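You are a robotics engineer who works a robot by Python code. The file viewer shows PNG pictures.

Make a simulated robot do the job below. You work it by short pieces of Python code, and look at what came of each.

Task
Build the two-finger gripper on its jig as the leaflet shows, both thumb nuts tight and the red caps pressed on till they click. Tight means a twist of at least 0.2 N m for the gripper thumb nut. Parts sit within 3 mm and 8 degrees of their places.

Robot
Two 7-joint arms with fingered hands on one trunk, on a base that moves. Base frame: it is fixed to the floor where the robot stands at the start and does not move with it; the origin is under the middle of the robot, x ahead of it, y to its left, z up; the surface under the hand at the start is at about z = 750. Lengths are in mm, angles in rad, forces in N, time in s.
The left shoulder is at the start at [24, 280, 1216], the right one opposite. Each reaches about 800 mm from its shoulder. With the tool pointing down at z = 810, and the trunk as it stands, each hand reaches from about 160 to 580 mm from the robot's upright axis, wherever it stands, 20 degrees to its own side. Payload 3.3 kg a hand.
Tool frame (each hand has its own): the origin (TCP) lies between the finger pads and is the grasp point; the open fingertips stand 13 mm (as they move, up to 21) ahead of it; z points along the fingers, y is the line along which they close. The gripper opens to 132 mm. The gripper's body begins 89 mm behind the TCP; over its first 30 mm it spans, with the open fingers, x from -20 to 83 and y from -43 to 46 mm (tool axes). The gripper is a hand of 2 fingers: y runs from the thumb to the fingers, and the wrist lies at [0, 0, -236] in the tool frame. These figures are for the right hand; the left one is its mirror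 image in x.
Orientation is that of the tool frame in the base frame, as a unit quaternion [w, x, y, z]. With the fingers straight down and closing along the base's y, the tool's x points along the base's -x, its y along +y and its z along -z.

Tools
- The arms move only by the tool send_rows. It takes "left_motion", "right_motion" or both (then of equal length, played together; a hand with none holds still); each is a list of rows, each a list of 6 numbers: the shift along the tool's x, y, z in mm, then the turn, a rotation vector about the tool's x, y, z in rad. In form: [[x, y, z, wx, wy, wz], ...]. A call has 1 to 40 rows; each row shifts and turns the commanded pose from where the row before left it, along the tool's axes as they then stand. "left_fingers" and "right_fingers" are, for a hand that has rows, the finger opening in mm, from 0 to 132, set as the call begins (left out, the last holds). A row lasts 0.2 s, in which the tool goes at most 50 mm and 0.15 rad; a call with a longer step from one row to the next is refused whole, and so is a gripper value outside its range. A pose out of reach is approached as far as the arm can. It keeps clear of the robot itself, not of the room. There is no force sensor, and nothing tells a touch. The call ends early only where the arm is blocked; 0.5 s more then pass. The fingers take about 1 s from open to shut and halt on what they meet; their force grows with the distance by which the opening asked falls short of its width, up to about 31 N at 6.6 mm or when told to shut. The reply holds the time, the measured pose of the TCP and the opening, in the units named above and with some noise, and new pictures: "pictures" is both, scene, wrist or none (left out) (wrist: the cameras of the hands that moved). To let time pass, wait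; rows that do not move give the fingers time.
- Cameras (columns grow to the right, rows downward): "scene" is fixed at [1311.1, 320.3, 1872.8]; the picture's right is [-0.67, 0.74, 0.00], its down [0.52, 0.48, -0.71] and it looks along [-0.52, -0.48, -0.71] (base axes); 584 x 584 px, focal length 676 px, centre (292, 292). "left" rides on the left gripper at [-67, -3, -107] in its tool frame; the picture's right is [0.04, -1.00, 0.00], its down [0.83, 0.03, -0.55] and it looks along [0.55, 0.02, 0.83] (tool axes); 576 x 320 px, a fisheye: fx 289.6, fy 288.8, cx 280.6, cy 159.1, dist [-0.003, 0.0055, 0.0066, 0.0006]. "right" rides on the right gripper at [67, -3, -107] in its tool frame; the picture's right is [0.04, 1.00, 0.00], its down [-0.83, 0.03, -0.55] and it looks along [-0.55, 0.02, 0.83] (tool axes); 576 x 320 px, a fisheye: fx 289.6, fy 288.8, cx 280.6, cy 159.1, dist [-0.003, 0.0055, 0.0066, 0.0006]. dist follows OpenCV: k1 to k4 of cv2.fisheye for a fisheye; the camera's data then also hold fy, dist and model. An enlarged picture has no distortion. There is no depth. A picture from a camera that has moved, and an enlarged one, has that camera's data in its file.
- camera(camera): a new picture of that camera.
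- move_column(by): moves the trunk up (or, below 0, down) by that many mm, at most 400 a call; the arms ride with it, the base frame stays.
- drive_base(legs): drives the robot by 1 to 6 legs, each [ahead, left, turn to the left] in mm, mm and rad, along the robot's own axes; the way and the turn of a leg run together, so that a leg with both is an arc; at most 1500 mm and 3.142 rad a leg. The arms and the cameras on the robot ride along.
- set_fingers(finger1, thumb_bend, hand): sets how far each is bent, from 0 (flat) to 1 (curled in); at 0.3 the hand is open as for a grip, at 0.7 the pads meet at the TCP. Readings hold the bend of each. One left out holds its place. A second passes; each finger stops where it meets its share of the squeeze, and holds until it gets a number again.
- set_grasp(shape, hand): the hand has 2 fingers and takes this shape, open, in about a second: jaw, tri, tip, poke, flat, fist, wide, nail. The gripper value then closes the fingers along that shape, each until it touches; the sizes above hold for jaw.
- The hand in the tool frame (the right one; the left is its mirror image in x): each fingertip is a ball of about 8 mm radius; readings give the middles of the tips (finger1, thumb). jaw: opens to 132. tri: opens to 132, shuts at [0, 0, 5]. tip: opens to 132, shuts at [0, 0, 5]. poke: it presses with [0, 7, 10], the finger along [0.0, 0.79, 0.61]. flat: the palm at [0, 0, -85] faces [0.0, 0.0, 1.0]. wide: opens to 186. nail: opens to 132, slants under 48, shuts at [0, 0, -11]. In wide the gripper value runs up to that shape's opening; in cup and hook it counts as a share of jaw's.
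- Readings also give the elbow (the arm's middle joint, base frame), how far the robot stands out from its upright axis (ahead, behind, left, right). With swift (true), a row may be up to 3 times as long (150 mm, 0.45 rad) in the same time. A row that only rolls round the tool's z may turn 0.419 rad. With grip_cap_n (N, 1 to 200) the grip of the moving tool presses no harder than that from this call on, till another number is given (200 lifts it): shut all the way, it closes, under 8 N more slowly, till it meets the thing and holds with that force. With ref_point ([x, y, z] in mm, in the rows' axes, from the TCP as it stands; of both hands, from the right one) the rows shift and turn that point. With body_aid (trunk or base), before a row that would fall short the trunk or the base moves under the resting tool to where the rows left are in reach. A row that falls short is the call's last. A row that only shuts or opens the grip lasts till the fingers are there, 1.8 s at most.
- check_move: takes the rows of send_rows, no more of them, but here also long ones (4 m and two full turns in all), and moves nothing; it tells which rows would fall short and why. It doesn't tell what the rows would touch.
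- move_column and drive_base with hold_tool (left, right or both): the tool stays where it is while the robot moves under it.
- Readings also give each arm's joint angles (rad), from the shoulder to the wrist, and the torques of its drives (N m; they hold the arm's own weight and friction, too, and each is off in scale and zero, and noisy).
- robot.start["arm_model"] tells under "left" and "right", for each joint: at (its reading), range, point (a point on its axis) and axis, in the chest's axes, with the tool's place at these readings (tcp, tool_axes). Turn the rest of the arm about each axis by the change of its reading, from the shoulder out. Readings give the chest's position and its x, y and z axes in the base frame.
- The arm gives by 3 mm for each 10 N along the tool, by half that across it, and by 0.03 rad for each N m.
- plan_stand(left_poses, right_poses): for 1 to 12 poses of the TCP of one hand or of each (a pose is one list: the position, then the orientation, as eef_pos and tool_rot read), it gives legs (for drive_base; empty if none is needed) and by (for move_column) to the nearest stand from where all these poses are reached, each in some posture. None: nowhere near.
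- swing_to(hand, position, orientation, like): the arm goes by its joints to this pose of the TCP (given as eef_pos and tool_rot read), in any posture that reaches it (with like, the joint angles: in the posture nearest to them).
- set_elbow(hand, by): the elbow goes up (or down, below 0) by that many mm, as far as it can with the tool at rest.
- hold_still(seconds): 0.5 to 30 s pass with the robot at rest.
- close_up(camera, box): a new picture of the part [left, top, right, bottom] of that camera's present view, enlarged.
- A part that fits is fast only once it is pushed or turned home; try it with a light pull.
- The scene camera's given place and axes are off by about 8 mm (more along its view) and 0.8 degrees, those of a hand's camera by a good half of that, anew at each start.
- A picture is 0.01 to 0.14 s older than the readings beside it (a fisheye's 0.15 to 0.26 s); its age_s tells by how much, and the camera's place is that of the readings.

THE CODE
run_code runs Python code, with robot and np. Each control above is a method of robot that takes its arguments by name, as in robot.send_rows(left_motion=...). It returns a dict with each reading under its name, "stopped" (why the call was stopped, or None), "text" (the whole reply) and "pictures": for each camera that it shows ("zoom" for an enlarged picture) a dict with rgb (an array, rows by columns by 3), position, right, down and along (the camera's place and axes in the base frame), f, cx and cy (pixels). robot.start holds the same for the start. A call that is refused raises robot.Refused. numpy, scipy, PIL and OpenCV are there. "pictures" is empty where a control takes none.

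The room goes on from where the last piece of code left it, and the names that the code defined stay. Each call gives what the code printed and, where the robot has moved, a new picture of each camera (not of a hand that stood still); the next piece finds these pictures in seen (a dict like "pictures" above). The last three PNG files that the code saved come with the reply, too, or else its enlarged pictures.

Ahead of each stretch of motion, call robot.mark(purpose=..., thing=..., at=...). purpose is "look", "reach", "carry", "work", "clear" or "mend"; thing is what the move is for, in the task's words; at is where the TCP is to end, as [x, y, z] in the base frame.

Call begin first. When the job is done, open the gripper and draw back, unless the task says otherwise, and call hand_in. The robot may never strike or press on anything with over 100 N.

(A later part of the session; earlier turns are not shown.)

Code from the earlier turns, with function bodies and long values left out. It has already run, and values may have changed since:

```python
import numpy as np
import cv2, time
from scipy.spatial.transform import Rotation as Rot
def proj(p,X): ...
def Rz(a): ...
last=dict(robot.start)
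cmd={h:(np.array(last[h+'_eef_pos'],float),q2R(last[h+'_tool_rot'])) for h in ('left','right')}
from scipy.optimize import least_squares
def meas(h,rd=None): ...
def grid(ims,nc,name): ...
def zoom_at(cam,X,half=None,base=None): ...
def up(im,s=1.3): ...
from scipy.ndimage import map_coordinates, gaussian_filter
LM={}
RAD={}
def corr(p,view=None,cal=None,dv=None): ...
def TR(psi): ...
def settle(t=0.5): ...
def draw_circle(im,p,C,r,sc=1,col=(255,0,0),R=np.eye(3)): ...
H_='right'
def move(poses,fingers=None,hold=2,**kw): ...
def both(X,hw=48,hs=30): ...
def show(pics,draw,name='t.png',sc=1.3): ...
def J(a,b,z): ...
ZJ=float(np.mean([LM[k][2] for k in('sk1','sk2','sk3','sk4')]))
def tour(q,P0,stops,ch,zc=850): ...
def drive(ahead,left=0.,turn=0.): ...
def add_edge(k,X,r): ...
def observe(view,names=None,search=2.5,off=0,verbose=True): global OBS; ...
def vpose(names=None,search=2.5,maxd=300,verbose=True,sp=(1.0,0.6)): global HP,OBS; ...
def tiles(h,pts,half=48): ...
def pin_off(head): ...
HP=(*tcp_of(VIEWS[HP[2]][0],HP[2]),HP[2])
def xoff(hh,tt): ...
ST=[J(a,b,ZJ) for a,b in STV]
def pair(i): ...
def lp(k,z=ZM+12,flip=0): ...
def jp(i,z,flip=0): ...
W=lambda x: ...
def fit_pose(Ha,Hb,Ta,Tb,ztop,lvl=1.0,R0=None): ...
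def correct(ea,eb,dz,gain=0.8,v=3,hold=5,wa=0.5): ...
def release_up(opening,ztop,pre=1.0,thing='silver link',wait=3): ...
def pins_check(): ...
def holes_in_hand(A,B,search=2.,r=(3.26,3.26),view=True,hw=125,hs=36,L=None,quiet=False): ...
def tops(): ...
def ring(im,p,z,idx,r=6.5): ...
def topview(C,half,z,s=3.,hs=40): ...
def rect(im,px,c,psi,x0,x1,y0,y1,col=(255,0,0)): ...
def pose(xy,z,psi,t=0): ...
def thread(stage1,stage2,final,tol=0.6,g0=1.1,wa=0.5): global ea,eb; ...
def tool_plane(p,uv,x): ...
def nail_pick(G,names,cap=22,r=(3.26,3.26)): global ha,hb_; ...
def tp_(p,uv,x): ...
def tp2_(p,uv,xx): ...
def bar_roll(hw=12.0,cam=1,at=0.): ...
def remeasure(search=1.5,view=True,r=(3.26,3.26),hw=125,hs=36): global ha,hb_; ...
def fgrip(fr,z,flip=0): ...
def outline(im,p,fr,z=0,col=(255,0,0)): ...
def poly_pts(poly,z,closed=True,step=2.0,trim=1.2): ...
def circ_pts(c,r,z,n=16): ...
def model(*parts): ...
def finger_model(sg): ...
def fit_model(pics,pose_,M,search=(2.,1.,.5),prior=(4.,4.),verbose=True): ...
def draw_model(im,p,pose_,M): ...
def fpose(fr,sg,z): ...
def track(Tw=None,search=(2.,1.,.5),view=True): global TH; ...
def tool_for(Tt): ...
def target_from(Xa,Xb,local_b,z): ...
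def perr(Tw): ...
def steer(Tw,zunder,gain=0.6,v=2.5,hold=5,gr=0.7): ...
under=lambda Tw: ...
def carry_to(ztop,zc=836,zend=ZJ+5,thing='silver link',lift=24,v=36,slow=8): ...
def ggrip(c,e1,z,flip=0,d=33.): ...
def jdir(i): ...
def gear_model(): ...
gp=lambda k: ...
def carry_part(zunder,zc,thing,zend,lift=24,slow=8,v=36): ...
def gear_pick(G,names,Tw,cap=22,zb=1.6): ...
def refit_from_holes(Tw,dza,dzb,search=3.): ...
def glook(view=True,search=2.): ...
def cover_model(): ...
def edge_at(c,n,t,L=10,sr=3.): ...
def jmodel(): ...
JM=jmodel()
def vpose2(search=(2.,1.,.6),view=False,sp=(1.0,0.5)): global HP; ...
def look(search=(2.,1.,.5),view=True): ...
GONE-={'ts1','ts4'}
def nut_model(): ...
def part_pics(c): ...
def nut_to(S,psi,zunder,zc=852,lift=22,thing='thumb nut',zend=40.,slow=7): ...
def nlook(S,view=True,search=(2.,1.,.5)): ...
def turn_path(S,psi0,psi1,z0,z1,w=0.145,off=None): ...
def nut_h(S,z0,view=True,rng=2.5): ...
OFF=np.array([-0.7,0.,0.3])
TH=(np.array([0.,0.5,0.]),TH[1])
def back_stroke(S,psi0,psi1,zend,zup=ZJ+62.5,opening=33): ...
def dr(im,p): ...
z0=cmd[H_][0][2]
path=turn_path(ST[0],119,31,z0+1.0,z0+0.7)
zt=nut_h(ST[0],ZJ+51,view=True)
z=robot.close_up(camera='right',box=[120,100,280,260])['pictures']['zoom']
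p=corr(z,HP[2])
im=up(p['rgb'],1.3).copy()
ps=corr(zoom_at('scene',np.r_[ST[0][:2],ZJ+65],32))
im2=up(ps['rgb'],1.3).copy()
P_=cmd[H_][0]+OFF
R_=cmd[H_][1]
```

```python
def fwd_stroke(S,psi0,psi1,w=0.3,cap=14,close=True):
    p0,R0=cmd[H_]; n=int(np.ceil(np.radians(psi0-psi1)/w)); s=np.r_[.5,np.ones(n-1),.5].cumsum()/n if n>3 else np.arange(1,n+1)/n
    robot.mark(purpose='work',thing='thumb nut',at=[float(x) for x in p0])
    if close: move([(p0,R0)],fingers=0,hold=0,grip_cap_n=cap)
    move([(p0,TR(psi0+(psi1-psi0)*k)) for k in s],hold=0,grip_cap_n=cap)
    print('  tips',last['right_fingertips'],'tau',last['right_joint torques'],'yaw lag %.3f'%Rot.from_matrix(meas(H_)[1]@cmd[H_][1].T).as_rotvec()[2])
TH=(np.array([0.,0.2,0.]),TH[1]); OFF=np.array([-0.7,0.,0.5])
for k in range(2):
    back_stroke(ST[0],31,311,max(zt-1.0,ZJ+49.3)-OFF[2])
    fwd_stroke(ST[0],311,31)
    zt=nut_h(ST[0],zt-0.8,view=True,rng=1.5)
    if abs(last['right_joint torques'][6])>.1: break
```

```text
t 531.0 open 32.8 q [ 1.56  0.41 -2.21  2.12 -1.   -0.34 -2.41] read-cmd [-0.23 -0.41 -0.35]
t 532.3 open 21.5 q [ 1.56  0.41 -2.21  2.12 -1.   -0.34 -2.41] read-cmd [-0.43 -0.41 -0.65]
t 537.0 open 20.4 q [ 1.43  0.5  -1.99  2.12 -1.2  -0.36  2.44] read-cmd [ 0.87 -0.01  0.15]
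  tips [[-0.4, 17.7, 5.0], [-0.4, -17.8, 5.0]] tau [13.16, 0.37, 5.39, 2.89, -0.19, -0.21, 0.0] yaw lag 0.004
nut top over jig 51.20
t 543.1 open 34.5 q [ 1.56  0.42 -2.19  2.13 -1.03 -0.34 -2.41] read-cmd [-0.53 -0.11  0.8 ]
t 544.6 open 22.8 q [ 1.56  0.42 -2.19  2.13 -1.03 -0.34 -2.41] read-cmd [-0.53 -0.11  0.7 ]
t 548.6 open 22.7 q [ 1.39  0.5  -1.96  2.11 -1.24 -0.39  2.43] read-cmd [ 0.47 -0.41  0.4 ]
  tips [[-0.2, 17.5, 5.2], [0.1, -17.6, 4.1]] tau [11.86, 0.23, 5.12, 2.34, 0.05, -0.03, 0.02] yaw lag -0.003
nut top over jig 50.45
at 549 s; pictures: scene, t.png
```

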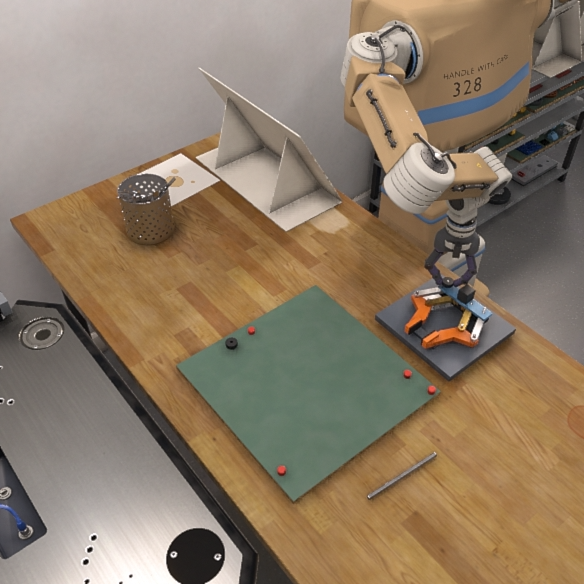

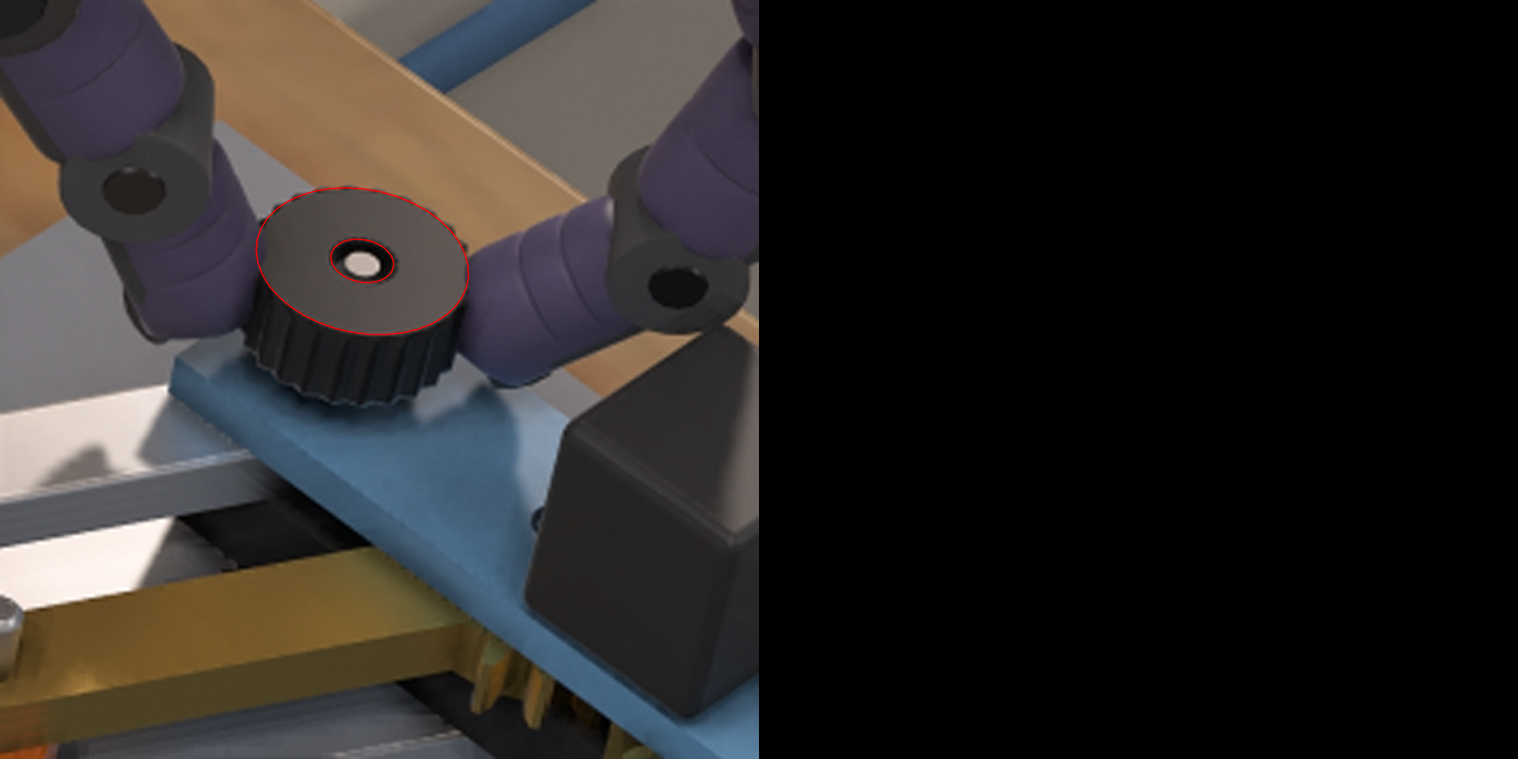

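```python
back_stroke(ST[0],31,311,max(zt-1.0,ZJ+49.5)-OFF[2])
fwd_stroke(ST[0],311,31)
zt=nut_h(ST[0],zt-0.8,view=True,rng=1.5)
```

```text
t 554.0 open 32.3 q [ 1.57  0.41 -2.21  2.12 -1.   -0.33 -2.41] read-cmd [-0.23  0.19  1.  ]
t 555.3 open 21.8 q [ 1.57  0.41 -2.21  2.12 -1.   -0.33 -2.41] read-cmd [-0.73  0.29  0.8 ]
t 559.4 open 20.8 q [ 1.42  0.49 -1.99  2.11 -1.21 -0.37  2.44] read-cmd [-0.03 -1.41 -0.  ]
  tips [[0.2, 17.3, 5.3], [0.1, -17.9, 4.1]] tau [13.01, -0.68, 4.82, 2.16, -0.12, -0.56, 0.08] yaw lag -0.001
nut top over jig 49.65
at 559 s; pictures: scene, t.png
```

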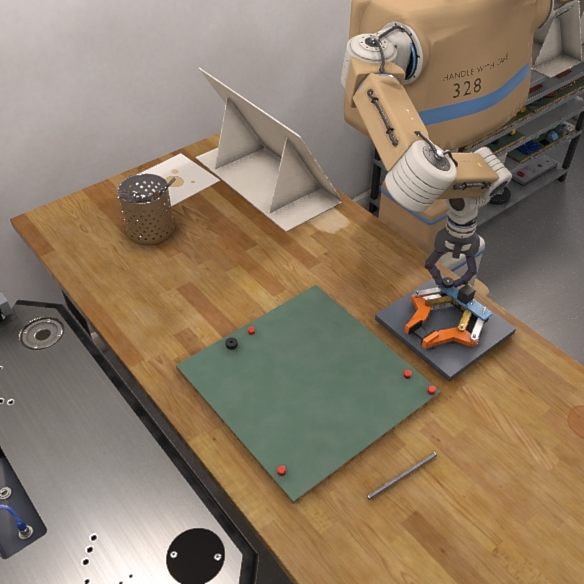

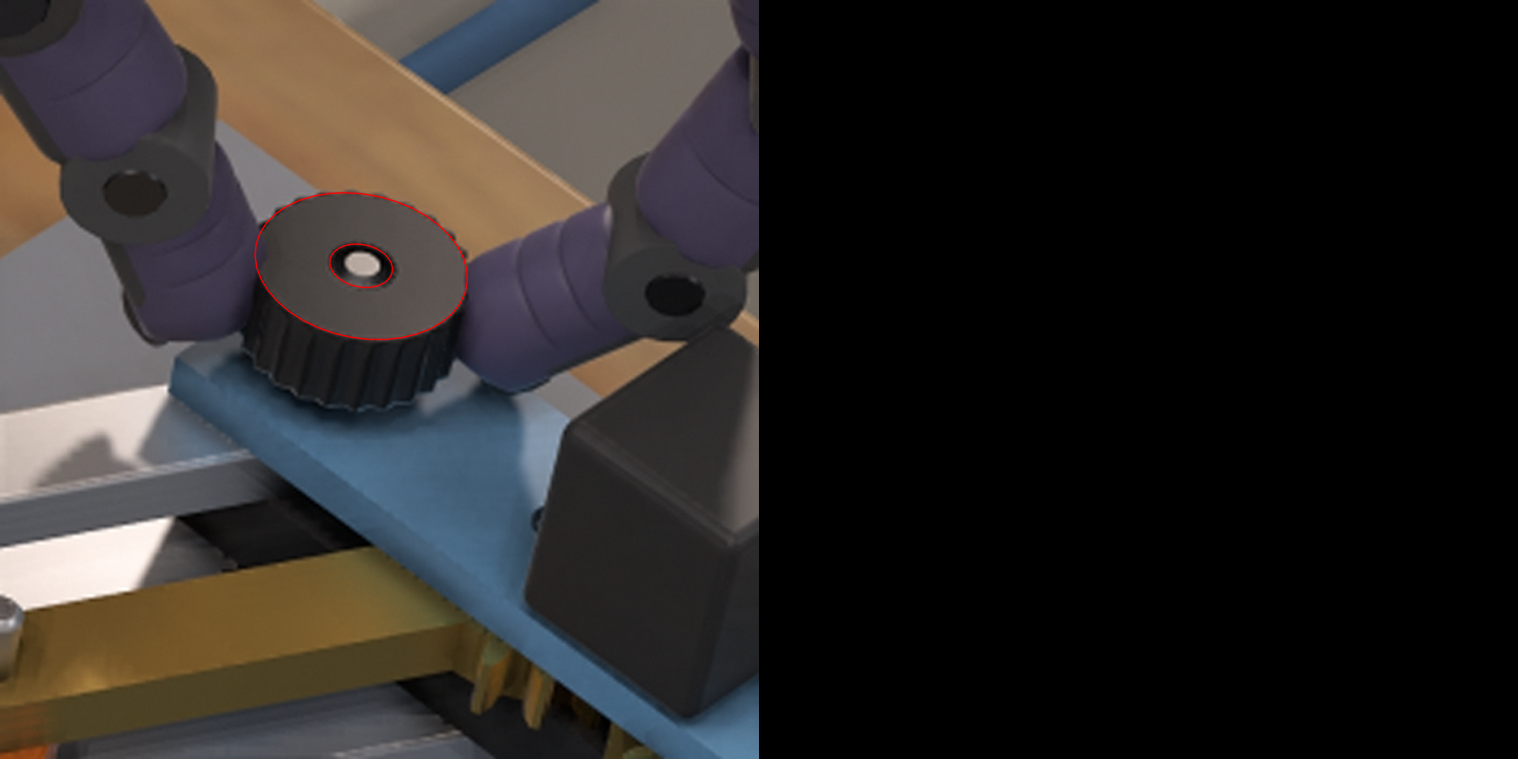

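```python
back_stroke(ST[0],31,311,ZJ+49.3-OFF[2])
fwd_stroke(ST[0],311,251,w=.25,cap=20); PSI=251
while abs(last['right_joint torques'][6])<.14 and PSI>31:
    n=max(31,PSI-44); fwd_stroke(ST[0],PSI,n,w=.26,cap=20,close=False); PSI=n
print(PSI)
zt=nut_h(ST[0],ZJ+49.2,view=False,rng=1.)
z=robot.close_up(camera='right',box=[240,95,340,195])['pictures']['zoom']; KN=[z['rgb']]
grid([up(z['rgb'],1.3),up(zoom_at('scene',np.r_[ST[0][:2],zt],22)['rgb'],1.3)],2,'t.png')
```

```text
t 564.9 open 33.2 q [ 1.55  0.42 -2.19  2.13 -1.03 -0.34 -2.41] read-cmd [-0.43 -1.01  1.5 ]
t 566.2 open 21.8 q [ 1.55  0.42 -2.19  2.12 -1.03 -0.34 -2.41] read-cmd [-0.43 -1.01  1.  ]
t 567.8 open 21.8 q [ 1.48  0.47 -2.08  2.12 -1.12 -0.37 -1.38] read-cmd [-0.23 -0.61  1.1 ]
  tips [[-0.1, 18.0, 4.2], [0.8, -17.1, 3.6]] tau [10.99, 0.48, 3.73, 3.43, -0.64, 0.51, 0.03] yaw lag -0.004
t 568.7 open 21.8 q [ 1.45  0.48 -2.04  2.11 -1.16 -0.37 -0.63] read-cmd [-0.83  0.29 -0.3 ]
  tips [[-0.1, 18.0, 4.2], [0.8, -17.1, 3.6]] tau [10.84, -0.52, 4.62, 3.08, 0.0, 0.56, 0.06] yaw lag -0.001
t 569.7 open 20.3 q [ 1.42  0.49 -1.99  2.12 -1.21 -0.39  0.14] read-cmd [-0.83 -0.01 -0.3 ]
  tips [[-0.4, 16.9, 3.9], [0.0, -16.1, 4.2]] tau [11.22, -1.17, 4.95, 2.64, 0.34, 0.26, -0.01] yaw lag -0.002
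t 570.8 open 19.8 q [ 1.36  0.51 -1.92  2.11 -1.27 -0.4   0.89] read-cmd [-0.53 -0.01 -0.7 ]
  tips [[-0.4, 16.9, 3.9], [0.0, -16.1, 4.2]] tau [11.11, -0.38, 4.62, 3.42, 0.33, 0.62, 0.0] yaw lag -0.006
t 571.9 open 19.8 q [ 1.38  0.5  -1.93  2.1  -1.26 -0.39  1.67] read-cmd [-0.43 -0.11 -0.6 ]
  tips [[-0.4, 16.9, 3.9], [0.0, -16.1, 4.2]] tau [11.13, -1.04, 5.3, 2.95, 0.55, 0.27, 0.02] yaw lag -0.009
t 572.8 open 20.0 q [ 1.39  0.5  -1.95  2.1  -1.24 -0.39  2.43] read-cmd [ 0.07 -0.51  1.1 ]
  tips [[-0.4, 16.9, 3.9], [0.0, -16.1, 4.2]] tau [11.26, -0.12, 5.0, 3.36, 0.49, 0.28, 0.09] yaw lag -0.003
31
nut top over jig 48.75
at 573 s; pictures: scene, t.png
```

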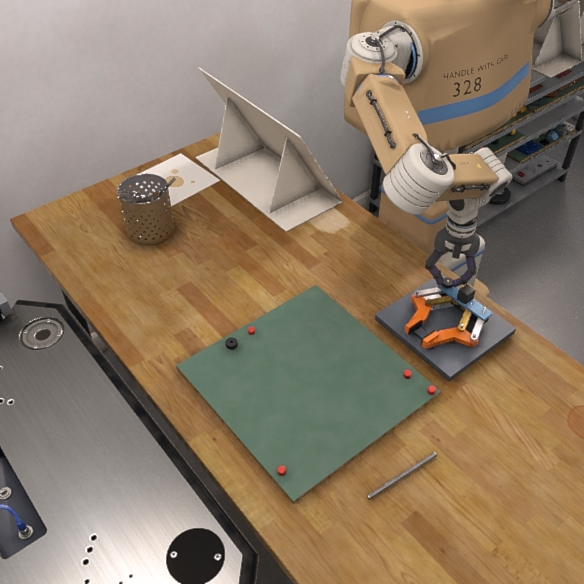

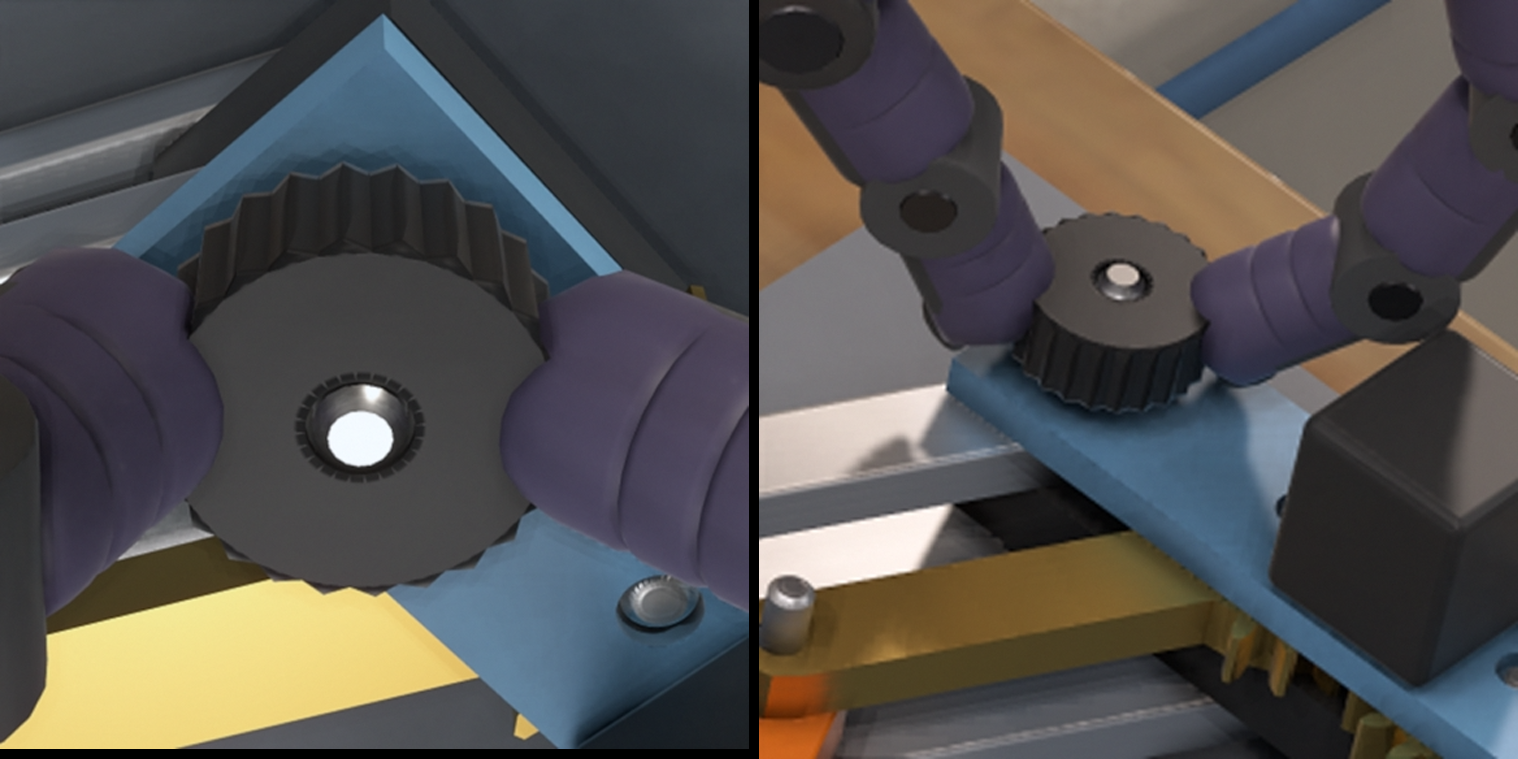

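```python
r=robot.camera(camera='right'); print([k for k in r.keys()])
def taus(n=6):
    out=[]
    for i in range(n):
        r=robot.camera(camera='right')
        if 'right_joint torques' not in r: r=settle(0.5)
        out.append(r['right_joint torques'])
    out=np.array(out); print('tau7',out[:,6],'mean %.3f'%out[:,6].mean()); return out[:,6].mean()
if 'right_joint torques' in r: taus(10)
```

```text
['stopped', 'text', 'taken', 'pictures']
at 573 s; pictures: none, as the robot has not moved
```

```python
back_stroke(ST[0],31,311,ZJ+48.7-OFF[2],opening=32)
print(last['right_joint torques'])
fwd_stroke(ST[0],311,291,w=.18,cap=20); PSI=291
def knurl(): return robot.close_up(camera='right',box=[240,95,340,195])['pictures']['zoom']['rgb']
KN=[knurl()]
while abs(last['right_joint torques'][6])<.14 and PSI>190:
    n=max(31,PSI-25); fwd_stroke(ST[0],PSI,n,w=.22,cap=20,close=False); PSI=n
print(PSI)
grid([up(knurl(),1.3),up(zoom_at('scene',np.r_[ST[0][:2],zt],22)['rgb'],1.3)],2,'t.png')
```

```text
t 578.2 open 32.7 q [ 1.57  0.41 -2.21  2.12 -1.01 -0.34 -2.4 ] read-cmd [-0.83 -1.91  1.5 ]
[12.39, 0.17, 3.94, 2.25, -0.06, -0.12, -0.01]
t 579.3 open 19.6 q [ 1.56  0.41 -2.21  2.12 -1.01 -0.34 -2.41] read-cmd [-0.53 -1.61  1.1 ]
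t 580.1 open 20.3 q [ 1.54  0.43 -2.17  2.12 -1.04 -0.34 -2.08] read-cmd [-0.63 -1.41  1.1 ]
  tips [[-0.2, 17.6, 4.4], [-0.5, -17.4, 4.2]] tau [12.29, 0.43, 4.33, 1.92, -0.32, -0.16, 0.09] yaw lag 0.003
t 580.9 open 19.7 q [ 1.51  0.45 -2.13  2.12 -1.08 -0.36 -1.64] read-cmd [-1.53  0.59  1.4 ]
  tips [[-0.2, 17.6, 4.4], [-0.5, -17.4, 4.2]] tau [11.89, 0.61, 3.48, 2.41, -0.78, 0.17, 0.05] yaw lag -0.002
t 581.6 open 20.0 q [ 1.5   0.45 -2.12  2.12 -1.1  -0.36 -1.2 ] read-cmd [-1.73  0.79  1.4 ]
  tips [[-0.2, 17.6, 4.4], [-0.5, -17.4, 4.2]] tau [11.19, -1.16, 4.4, 2.93, -0.04, 0.49, 0.15] yaw lag -0.001
241
at 582 s; pictures: scene, right, t.png
```

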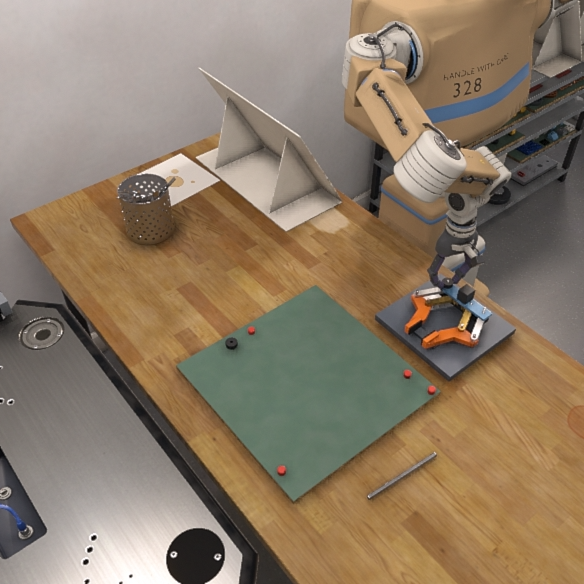

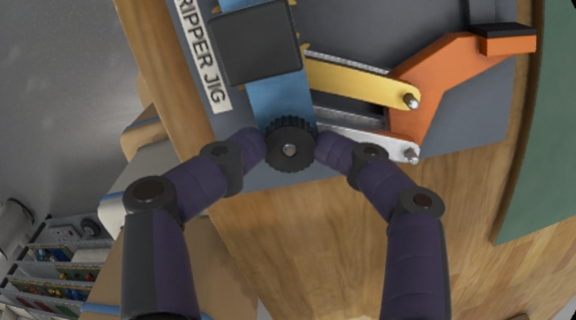

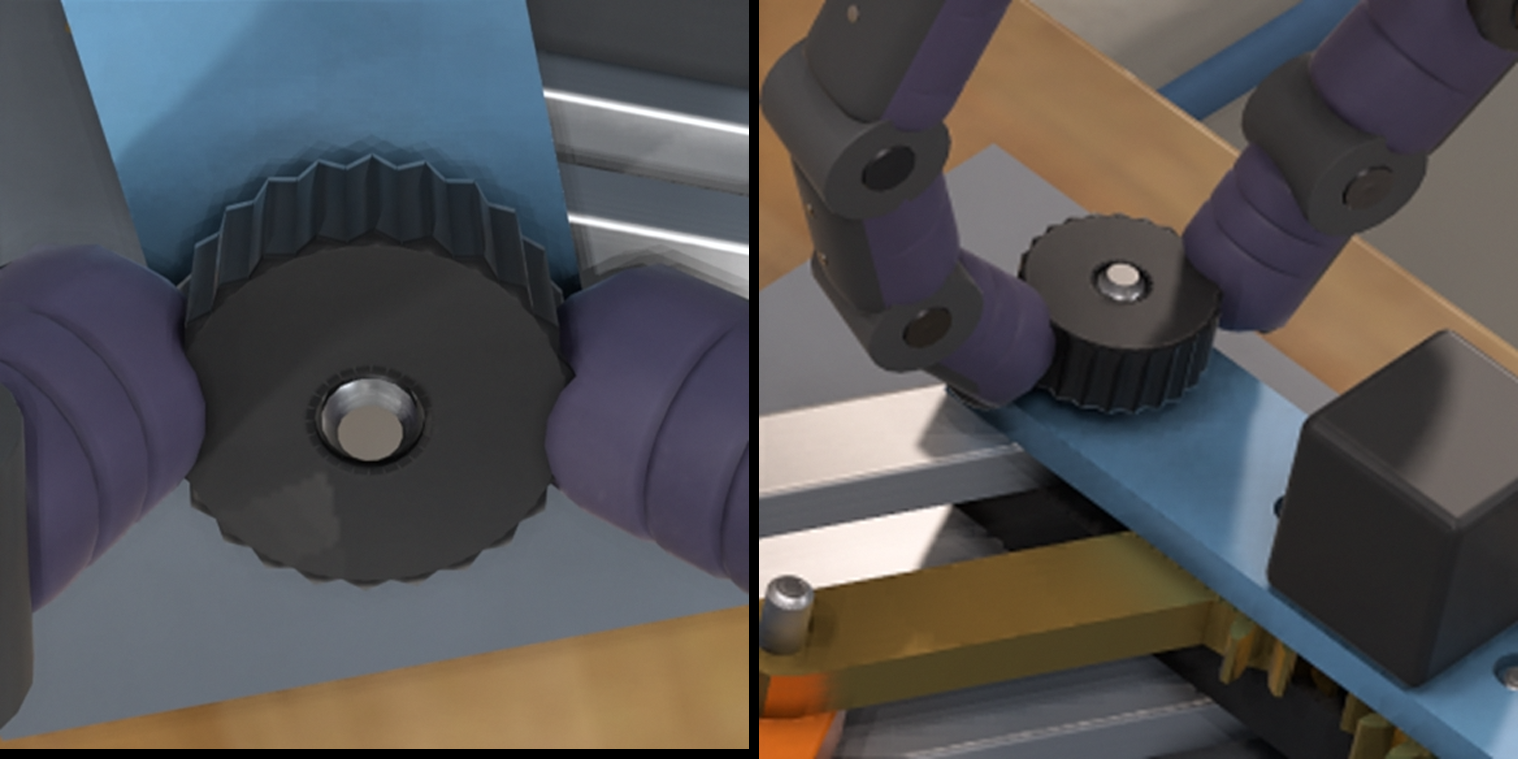

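```python
KN.append(knurl())
grid([up(KN[0],1.3),up(KN[1],1.3)],2,'t.png')
```

```text
at 582 s; pictures: t.png
```

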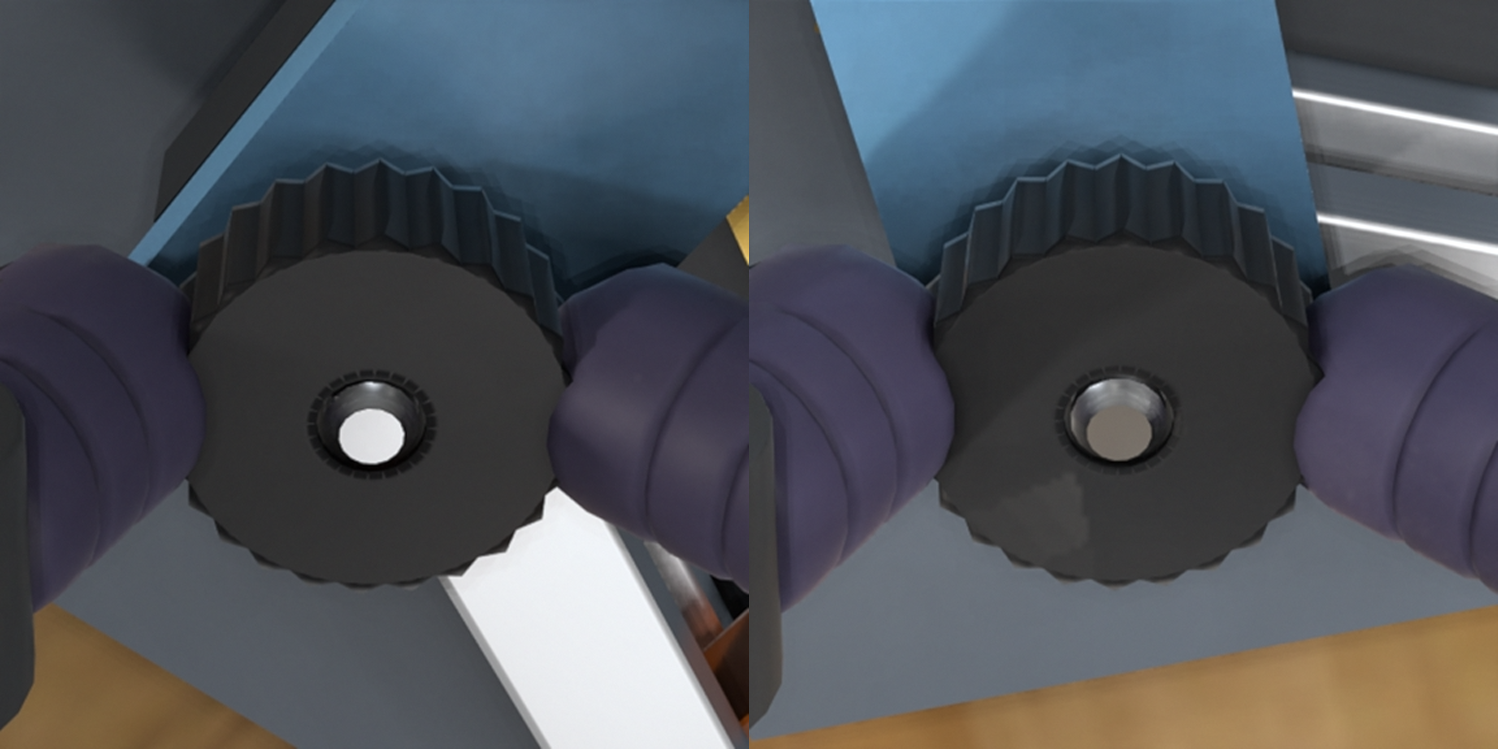

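```python
KN=[KN[-1]]; TL=[]
for i in range(3):
    fwd_stroke(ST[0],PSI,PSI-12,w=.11,cap=20,close=False); PSI-=12; KN.append(knurl()); TL.append(last['right_joint torques'][6])
    if TL[-1]>.33: break
print(PSI,TL)
grid(KN,2,'t.png')
```

```text
t 582.4 open 19.5 q [ 1.49  0.46 -2.1   2.13 -1.11 -0.37 -0.99] read-cmd [-1.63  0.39  1.4 ]
  tips [[-0.2, 17.6, 4.4], [-0.2, -18.2, 4.1]] tau [10.69, 0.31, 3.79, 3.68, -0.39, 0.78, 0.12] yaw lag -0.004
t 583.1 open 20.0 q [ 1.48  0.47 -2.08  2.12 -1.13 -0.37 -0.79] read-cmd [-1.53  0.39  1.  ]
  tips [[-0.2, 17.6, 4.4], [-0.2, -18.2, 4.1]] tau [10.54, 0.34, 3.56, 3.33, -0.33, 0.67, 0.14] yaw lag -0.000
t 583.8 open 20.0 q [ 1.46  0.47 -2.05  2.12 -1.15 -0.36 -0.59] read-cmd [-1.63  0.59  1.4 ]
  tips [[-0.2, 17.6, 4.4], [-0.2, -18.2, 4.1]] tau [11.1, 0.69, 4.45, 2.69, -0.24, 0.17, 0.21] yaw lag 0.003
205 [0.12, 0.14, 0.21]
at 584 s; pictures: scene, right, t.png
```

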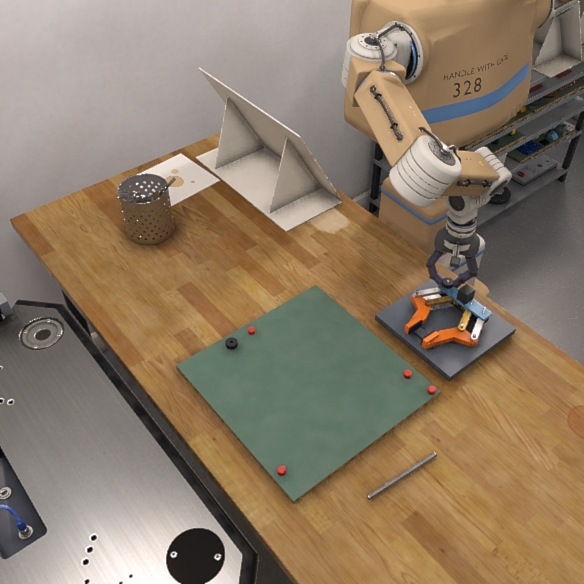

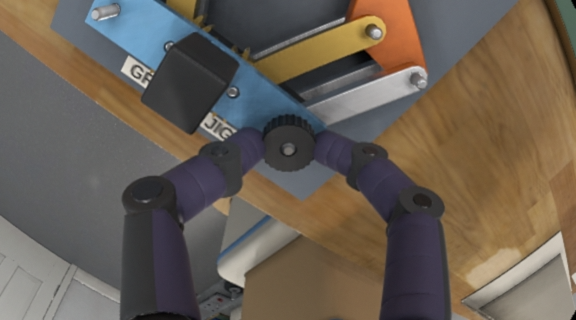

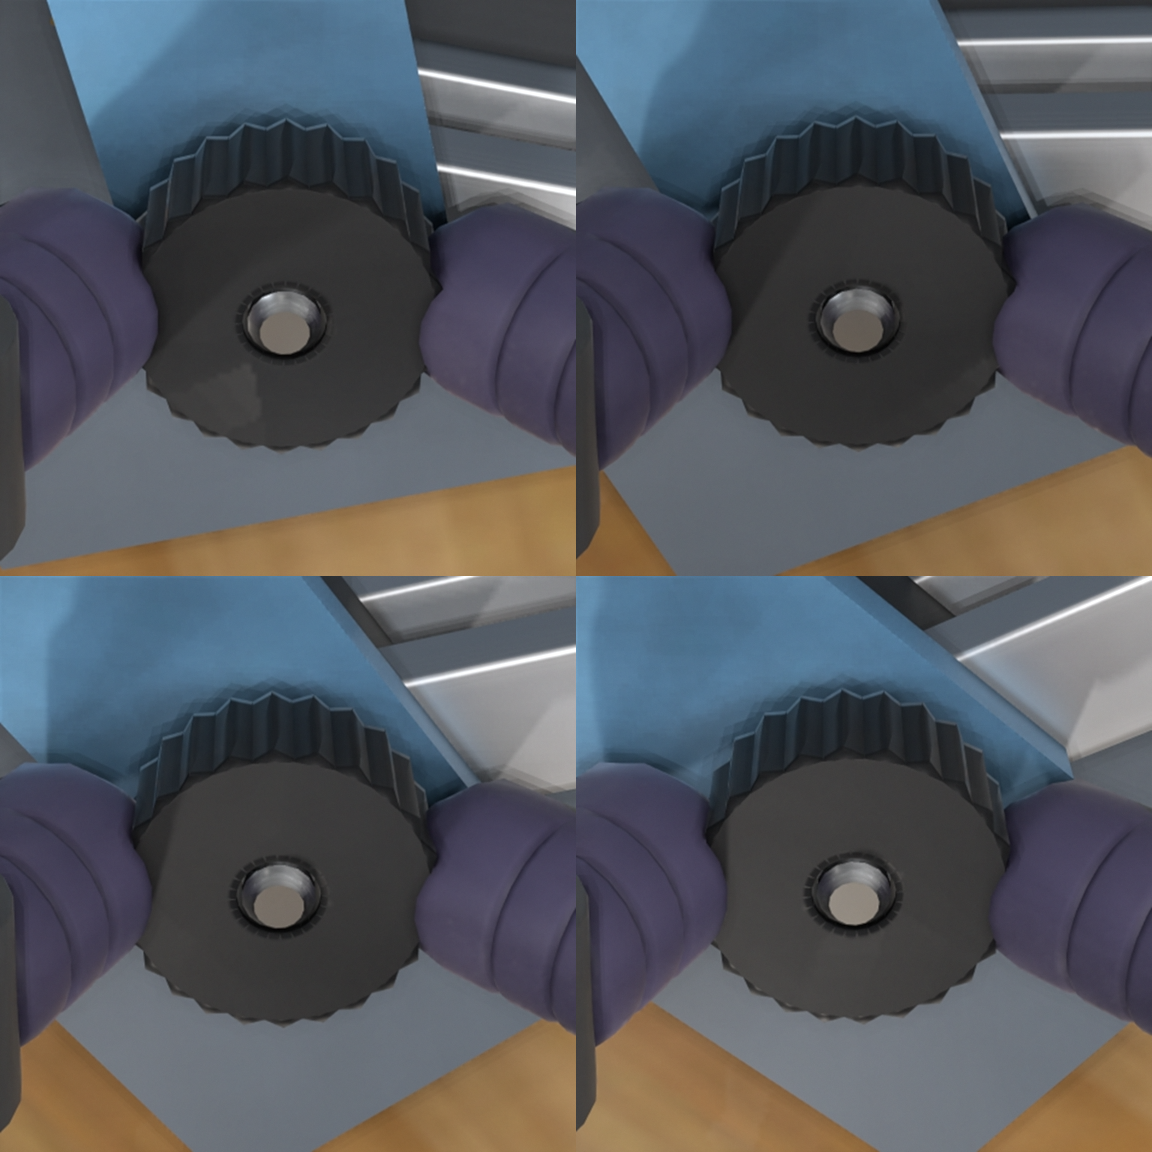

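```python
KN=[KN[-1]]; TL=[]
for i in range(3):
    fwd_stroke(ST[0],PSI,PSI-20,w=.12,cap=28,close=False); PSI-=20; KN.append(knurl()); TL.append(last['right_joint torques'][6])
    if TL[-1]>.36: break
print(PSI,TL)
grid(KN,2,'t.png')
```

```text
t 584.8 open 19.6 q [ 1.45  0.47 -2.04  2.11 -1.17 -0.37 -0.24] read-cmd [-1.63  0.89  1.4 ]
  tips [[-0.2, 17.6, 4.4], [-0.2, -16.4, 3.8]] tau [11.36, -0.2, 4.54, 3.0, 0.1, 0.26, 0.31] yaw lag 0.003
t 585.8 open 18.0 q [ 1.42  0.48 -2.    2.1  -1.19 -0.38  0.1 ] read-cmd [-7.43  2.29  1.  ]
  tips [[0.2, 15.0, 3.9], [-0.8, -15.3, 3.7]] tau [11.32, 3.4, 0.34, 1.79, -3.86, 0.28, 0.06] yaw lag 0.005
t 586.8 open 10.1 q [ 1.4   0.49 -1.97  2.1  -1.22 -0.39  0.45] read-cmd [-6.23  5.19  2.3 ]
  tips [[-0.2, 3.6, 1.0], [0.4, -3.7, -1.0]] tau [9.11, 4.04, -2.06, 2.82, -4.5, 1.44, 0.03] yaw lag -0.005
145 [0.31, 0.06, 0.03]
at 587 s; pictures: scene, right, t.png
```

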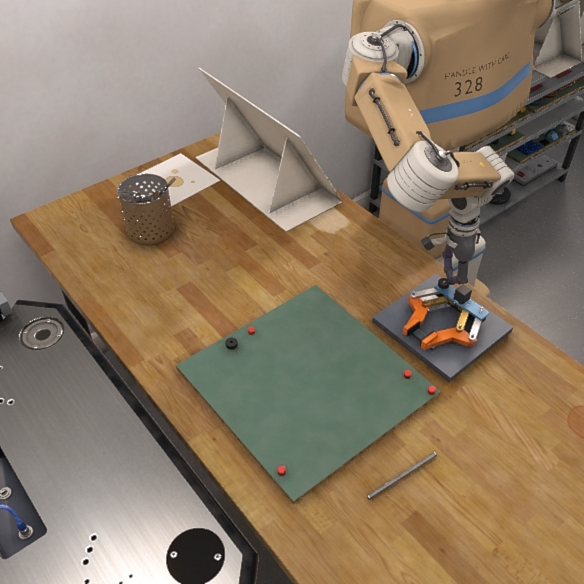

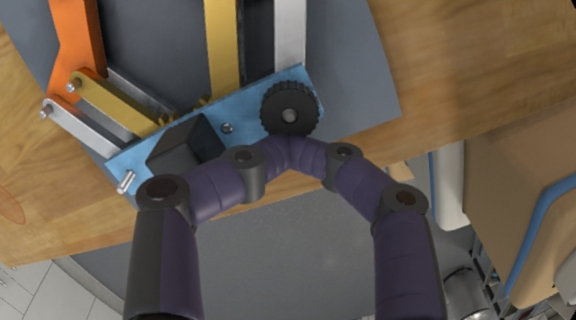

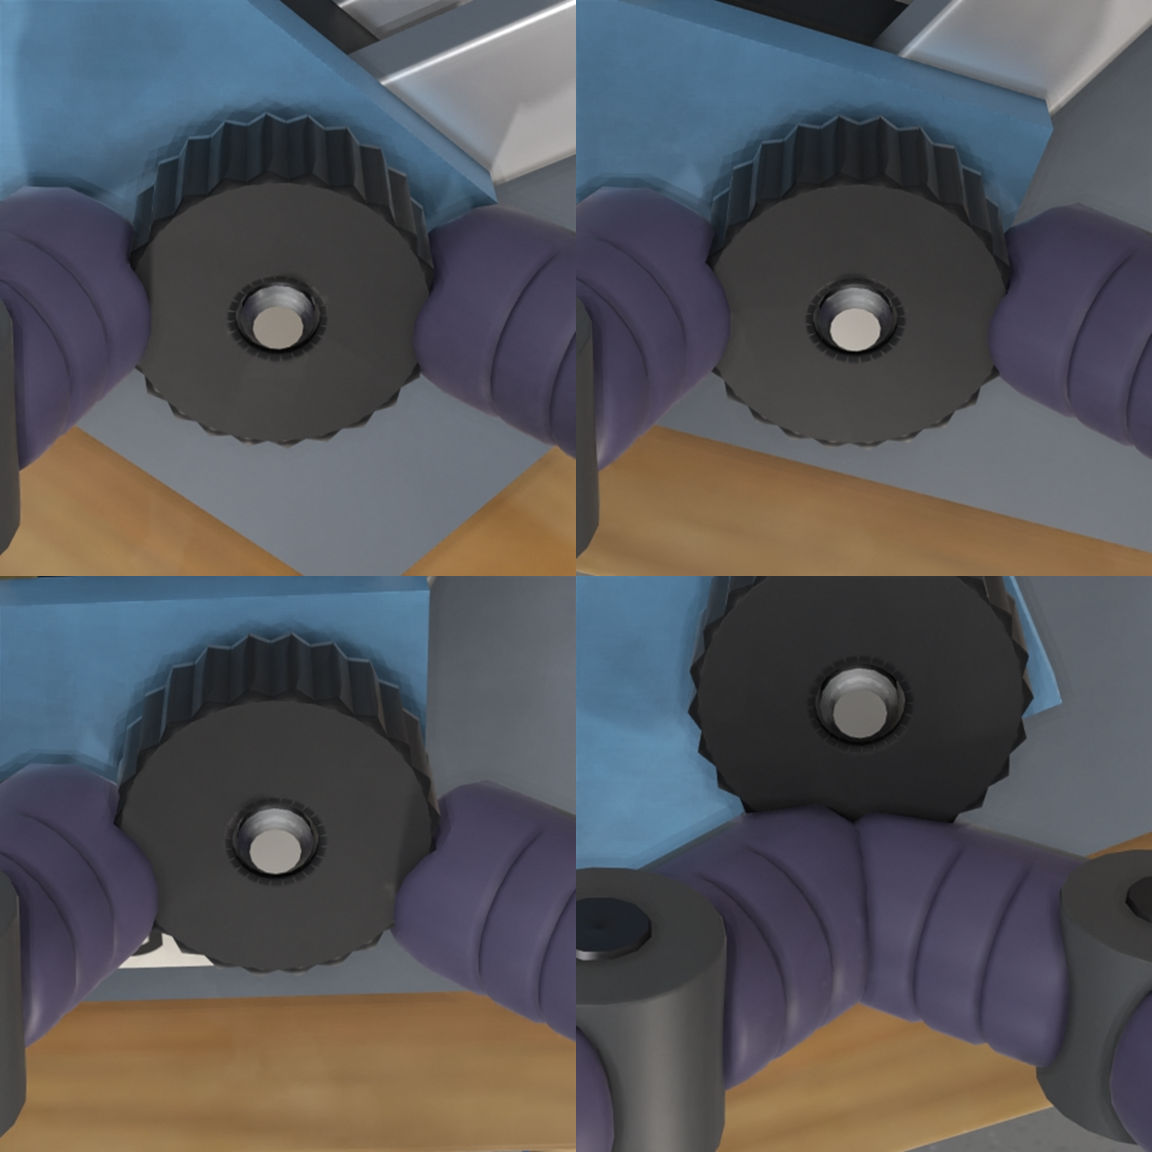

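```python
print(last['right_eef_pos'],cmd[H_][0])
a=zoom_at('scene',np.r_[ST[0][:2],ZJ+50],30); b=zoom_at('scene',J(0,0,20),90)
pa,pb=corr(a),corr(b)
def dr(im,p):
    draw_circle(im,p,np.r_[ST[0][:2],ZJ+48.8],12.2,1.3)
    for u,v in proj(p,JM[0]): cv2.circle(im,(int(u*1.3),int(v*1.3)),1,(0,255,255),-1)
show([pa,pb],dr)
```

```text
[284.9, -135.9, 821.4] [ 291.13 -141.09  819.1 ]
at 587 s; pictures: t.png
```

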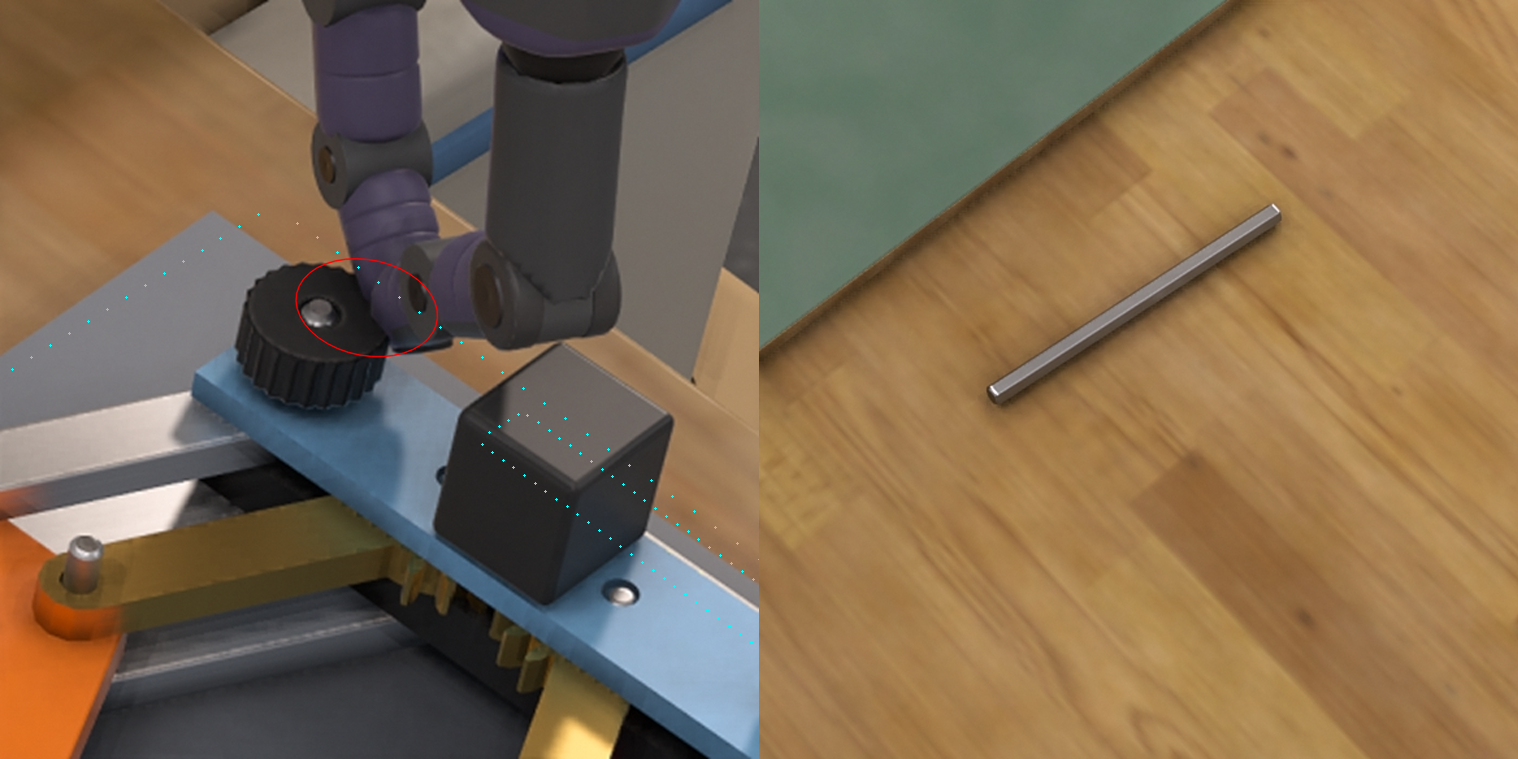

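```python
print([k for k in LM if k not in GONE]); print(JM[0].min(0),JM[0].max(0),len(JM[0]))
def jig_fit(x0,search=(4.,2.,1.,.5)):
    c0=np.r_[ST[0][:2],0]; Xs,Ts=JM; ps=[]
    for u0 in(368,418,468):
        for v0 in(268,326):
            ps.append(corr(robot.close_up(camera='scene',box=[u0,v0,u0+60,v0+60])['pictures']['zoom']))
    ims=[np.sqrt(gaussian_filter(np.asarray(p['rgb'],np.float32),(1.5,1.5,0))+10) for p in ps]; x=np.array(x0,float)
    tf=lambda x,X:(X-c0)@Rz(x[2]).T+c0+[x[0],x[1],0]
    for sr in search:
        obs=[]; used=np.zeros(len(Xs),bool); Xw=tf(x,Xs); Tw=Ts@Rz(x[2]).T
        for p,im in zip(ps,ims):
            uv=proj(p,Xw); ok=~used&(uv.min(1)>8)&(uv.max(1)<568); used|=ok
            if not ok.any(): continue
            uv=uv[ok]; tv=proj(p,Xw[ok]+.3*Tw[ok])-uv; tv/=np.linalg.norm(tv,axis=1)[:,None]; nv=np.stack([-tv[:,1],tv[:,0]],1)
            sc=p['f']/np.linalg.norm(Xw[ok]-p['position'],axis=1); s_=np.linspace(-sr,sr,61); Q=uv[:,None]+nv[:,None]*(s_[None,:]*sc[:,None])[...,None]
            val=np.stack([map_coordinates(im[...,c],[Q[...,1],Q[...,0]],order=1,mode='nearest') for c in range(3)],-1)
            g=gaussian_filter(np.linalg.norm(np.gradient(val,s_,axis=1),axis=2),(0,1.5)); j=g.argmax(1); k=(j>1)&(j<59)&(g.max(1)>.6)
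            if k.any(): obs.append((p,Xs[ok][k],Q[np.arange(len(j)),j][k],nv[k],sc[k]))
        er=lambda x:np.concatenate([((proj(p,tf(x,X))-q)*n).sum(1)/sc for p,X,q,n,sc in obs])
        x=least_squares(lambda x:er(x)/max(.15,sr*.2),x,loss='cauchy').x; e=er(x); print(x,(np.abs(e)<.25).sum(),len(e))
    return x,tf
xj,tfj=jig_fit([7.5,-5,0])
ps=[corr(zoom_at('scene',np.r_[ST[0][:2]+[30,50],ZJ+20],75)),corr(zoom_at('scene',np.r_[ST[0][:2]+[40,50],ZJ+35],42))]
def dr(im,p):
    draw_circle(im,p,tfj(xj,np.r_[ST[0][:2],ZJ+48.8]),12.2,1.3); draw_circle(im,p,tfj(xj,LM['ts4']),RAD['ts4'],1.3)
    for i in range(4): draw_circle(im,p,tfj(xj,LM['tp%d'%(i+1)]),2.95,1.3)
    for u,v in proj(p,tfj(xj,JM[0])): cv2.circle(im,(int(u*1.3),int(v*1.3)),1,(0,255,255),-1)
show(ps,dr)
```

```text
['nA', 'ts4', 'tp1', 'tp2', 'tp3', 'tp4', 'capC', 'capA', 'capD', 'capB']
[ 233.09 -221.94  770.9 ] [473.02  26.26 771.  ] 248
[ 6.85 -5.37  2.1 ] 89 181
[ 6.61 -5.52  2.18] 178 197
[ 6.61 -5.52  2.18] 179 197
[ 6.61 -5.51  2.17] 182 191
at 587 s; pictures: t.png
```

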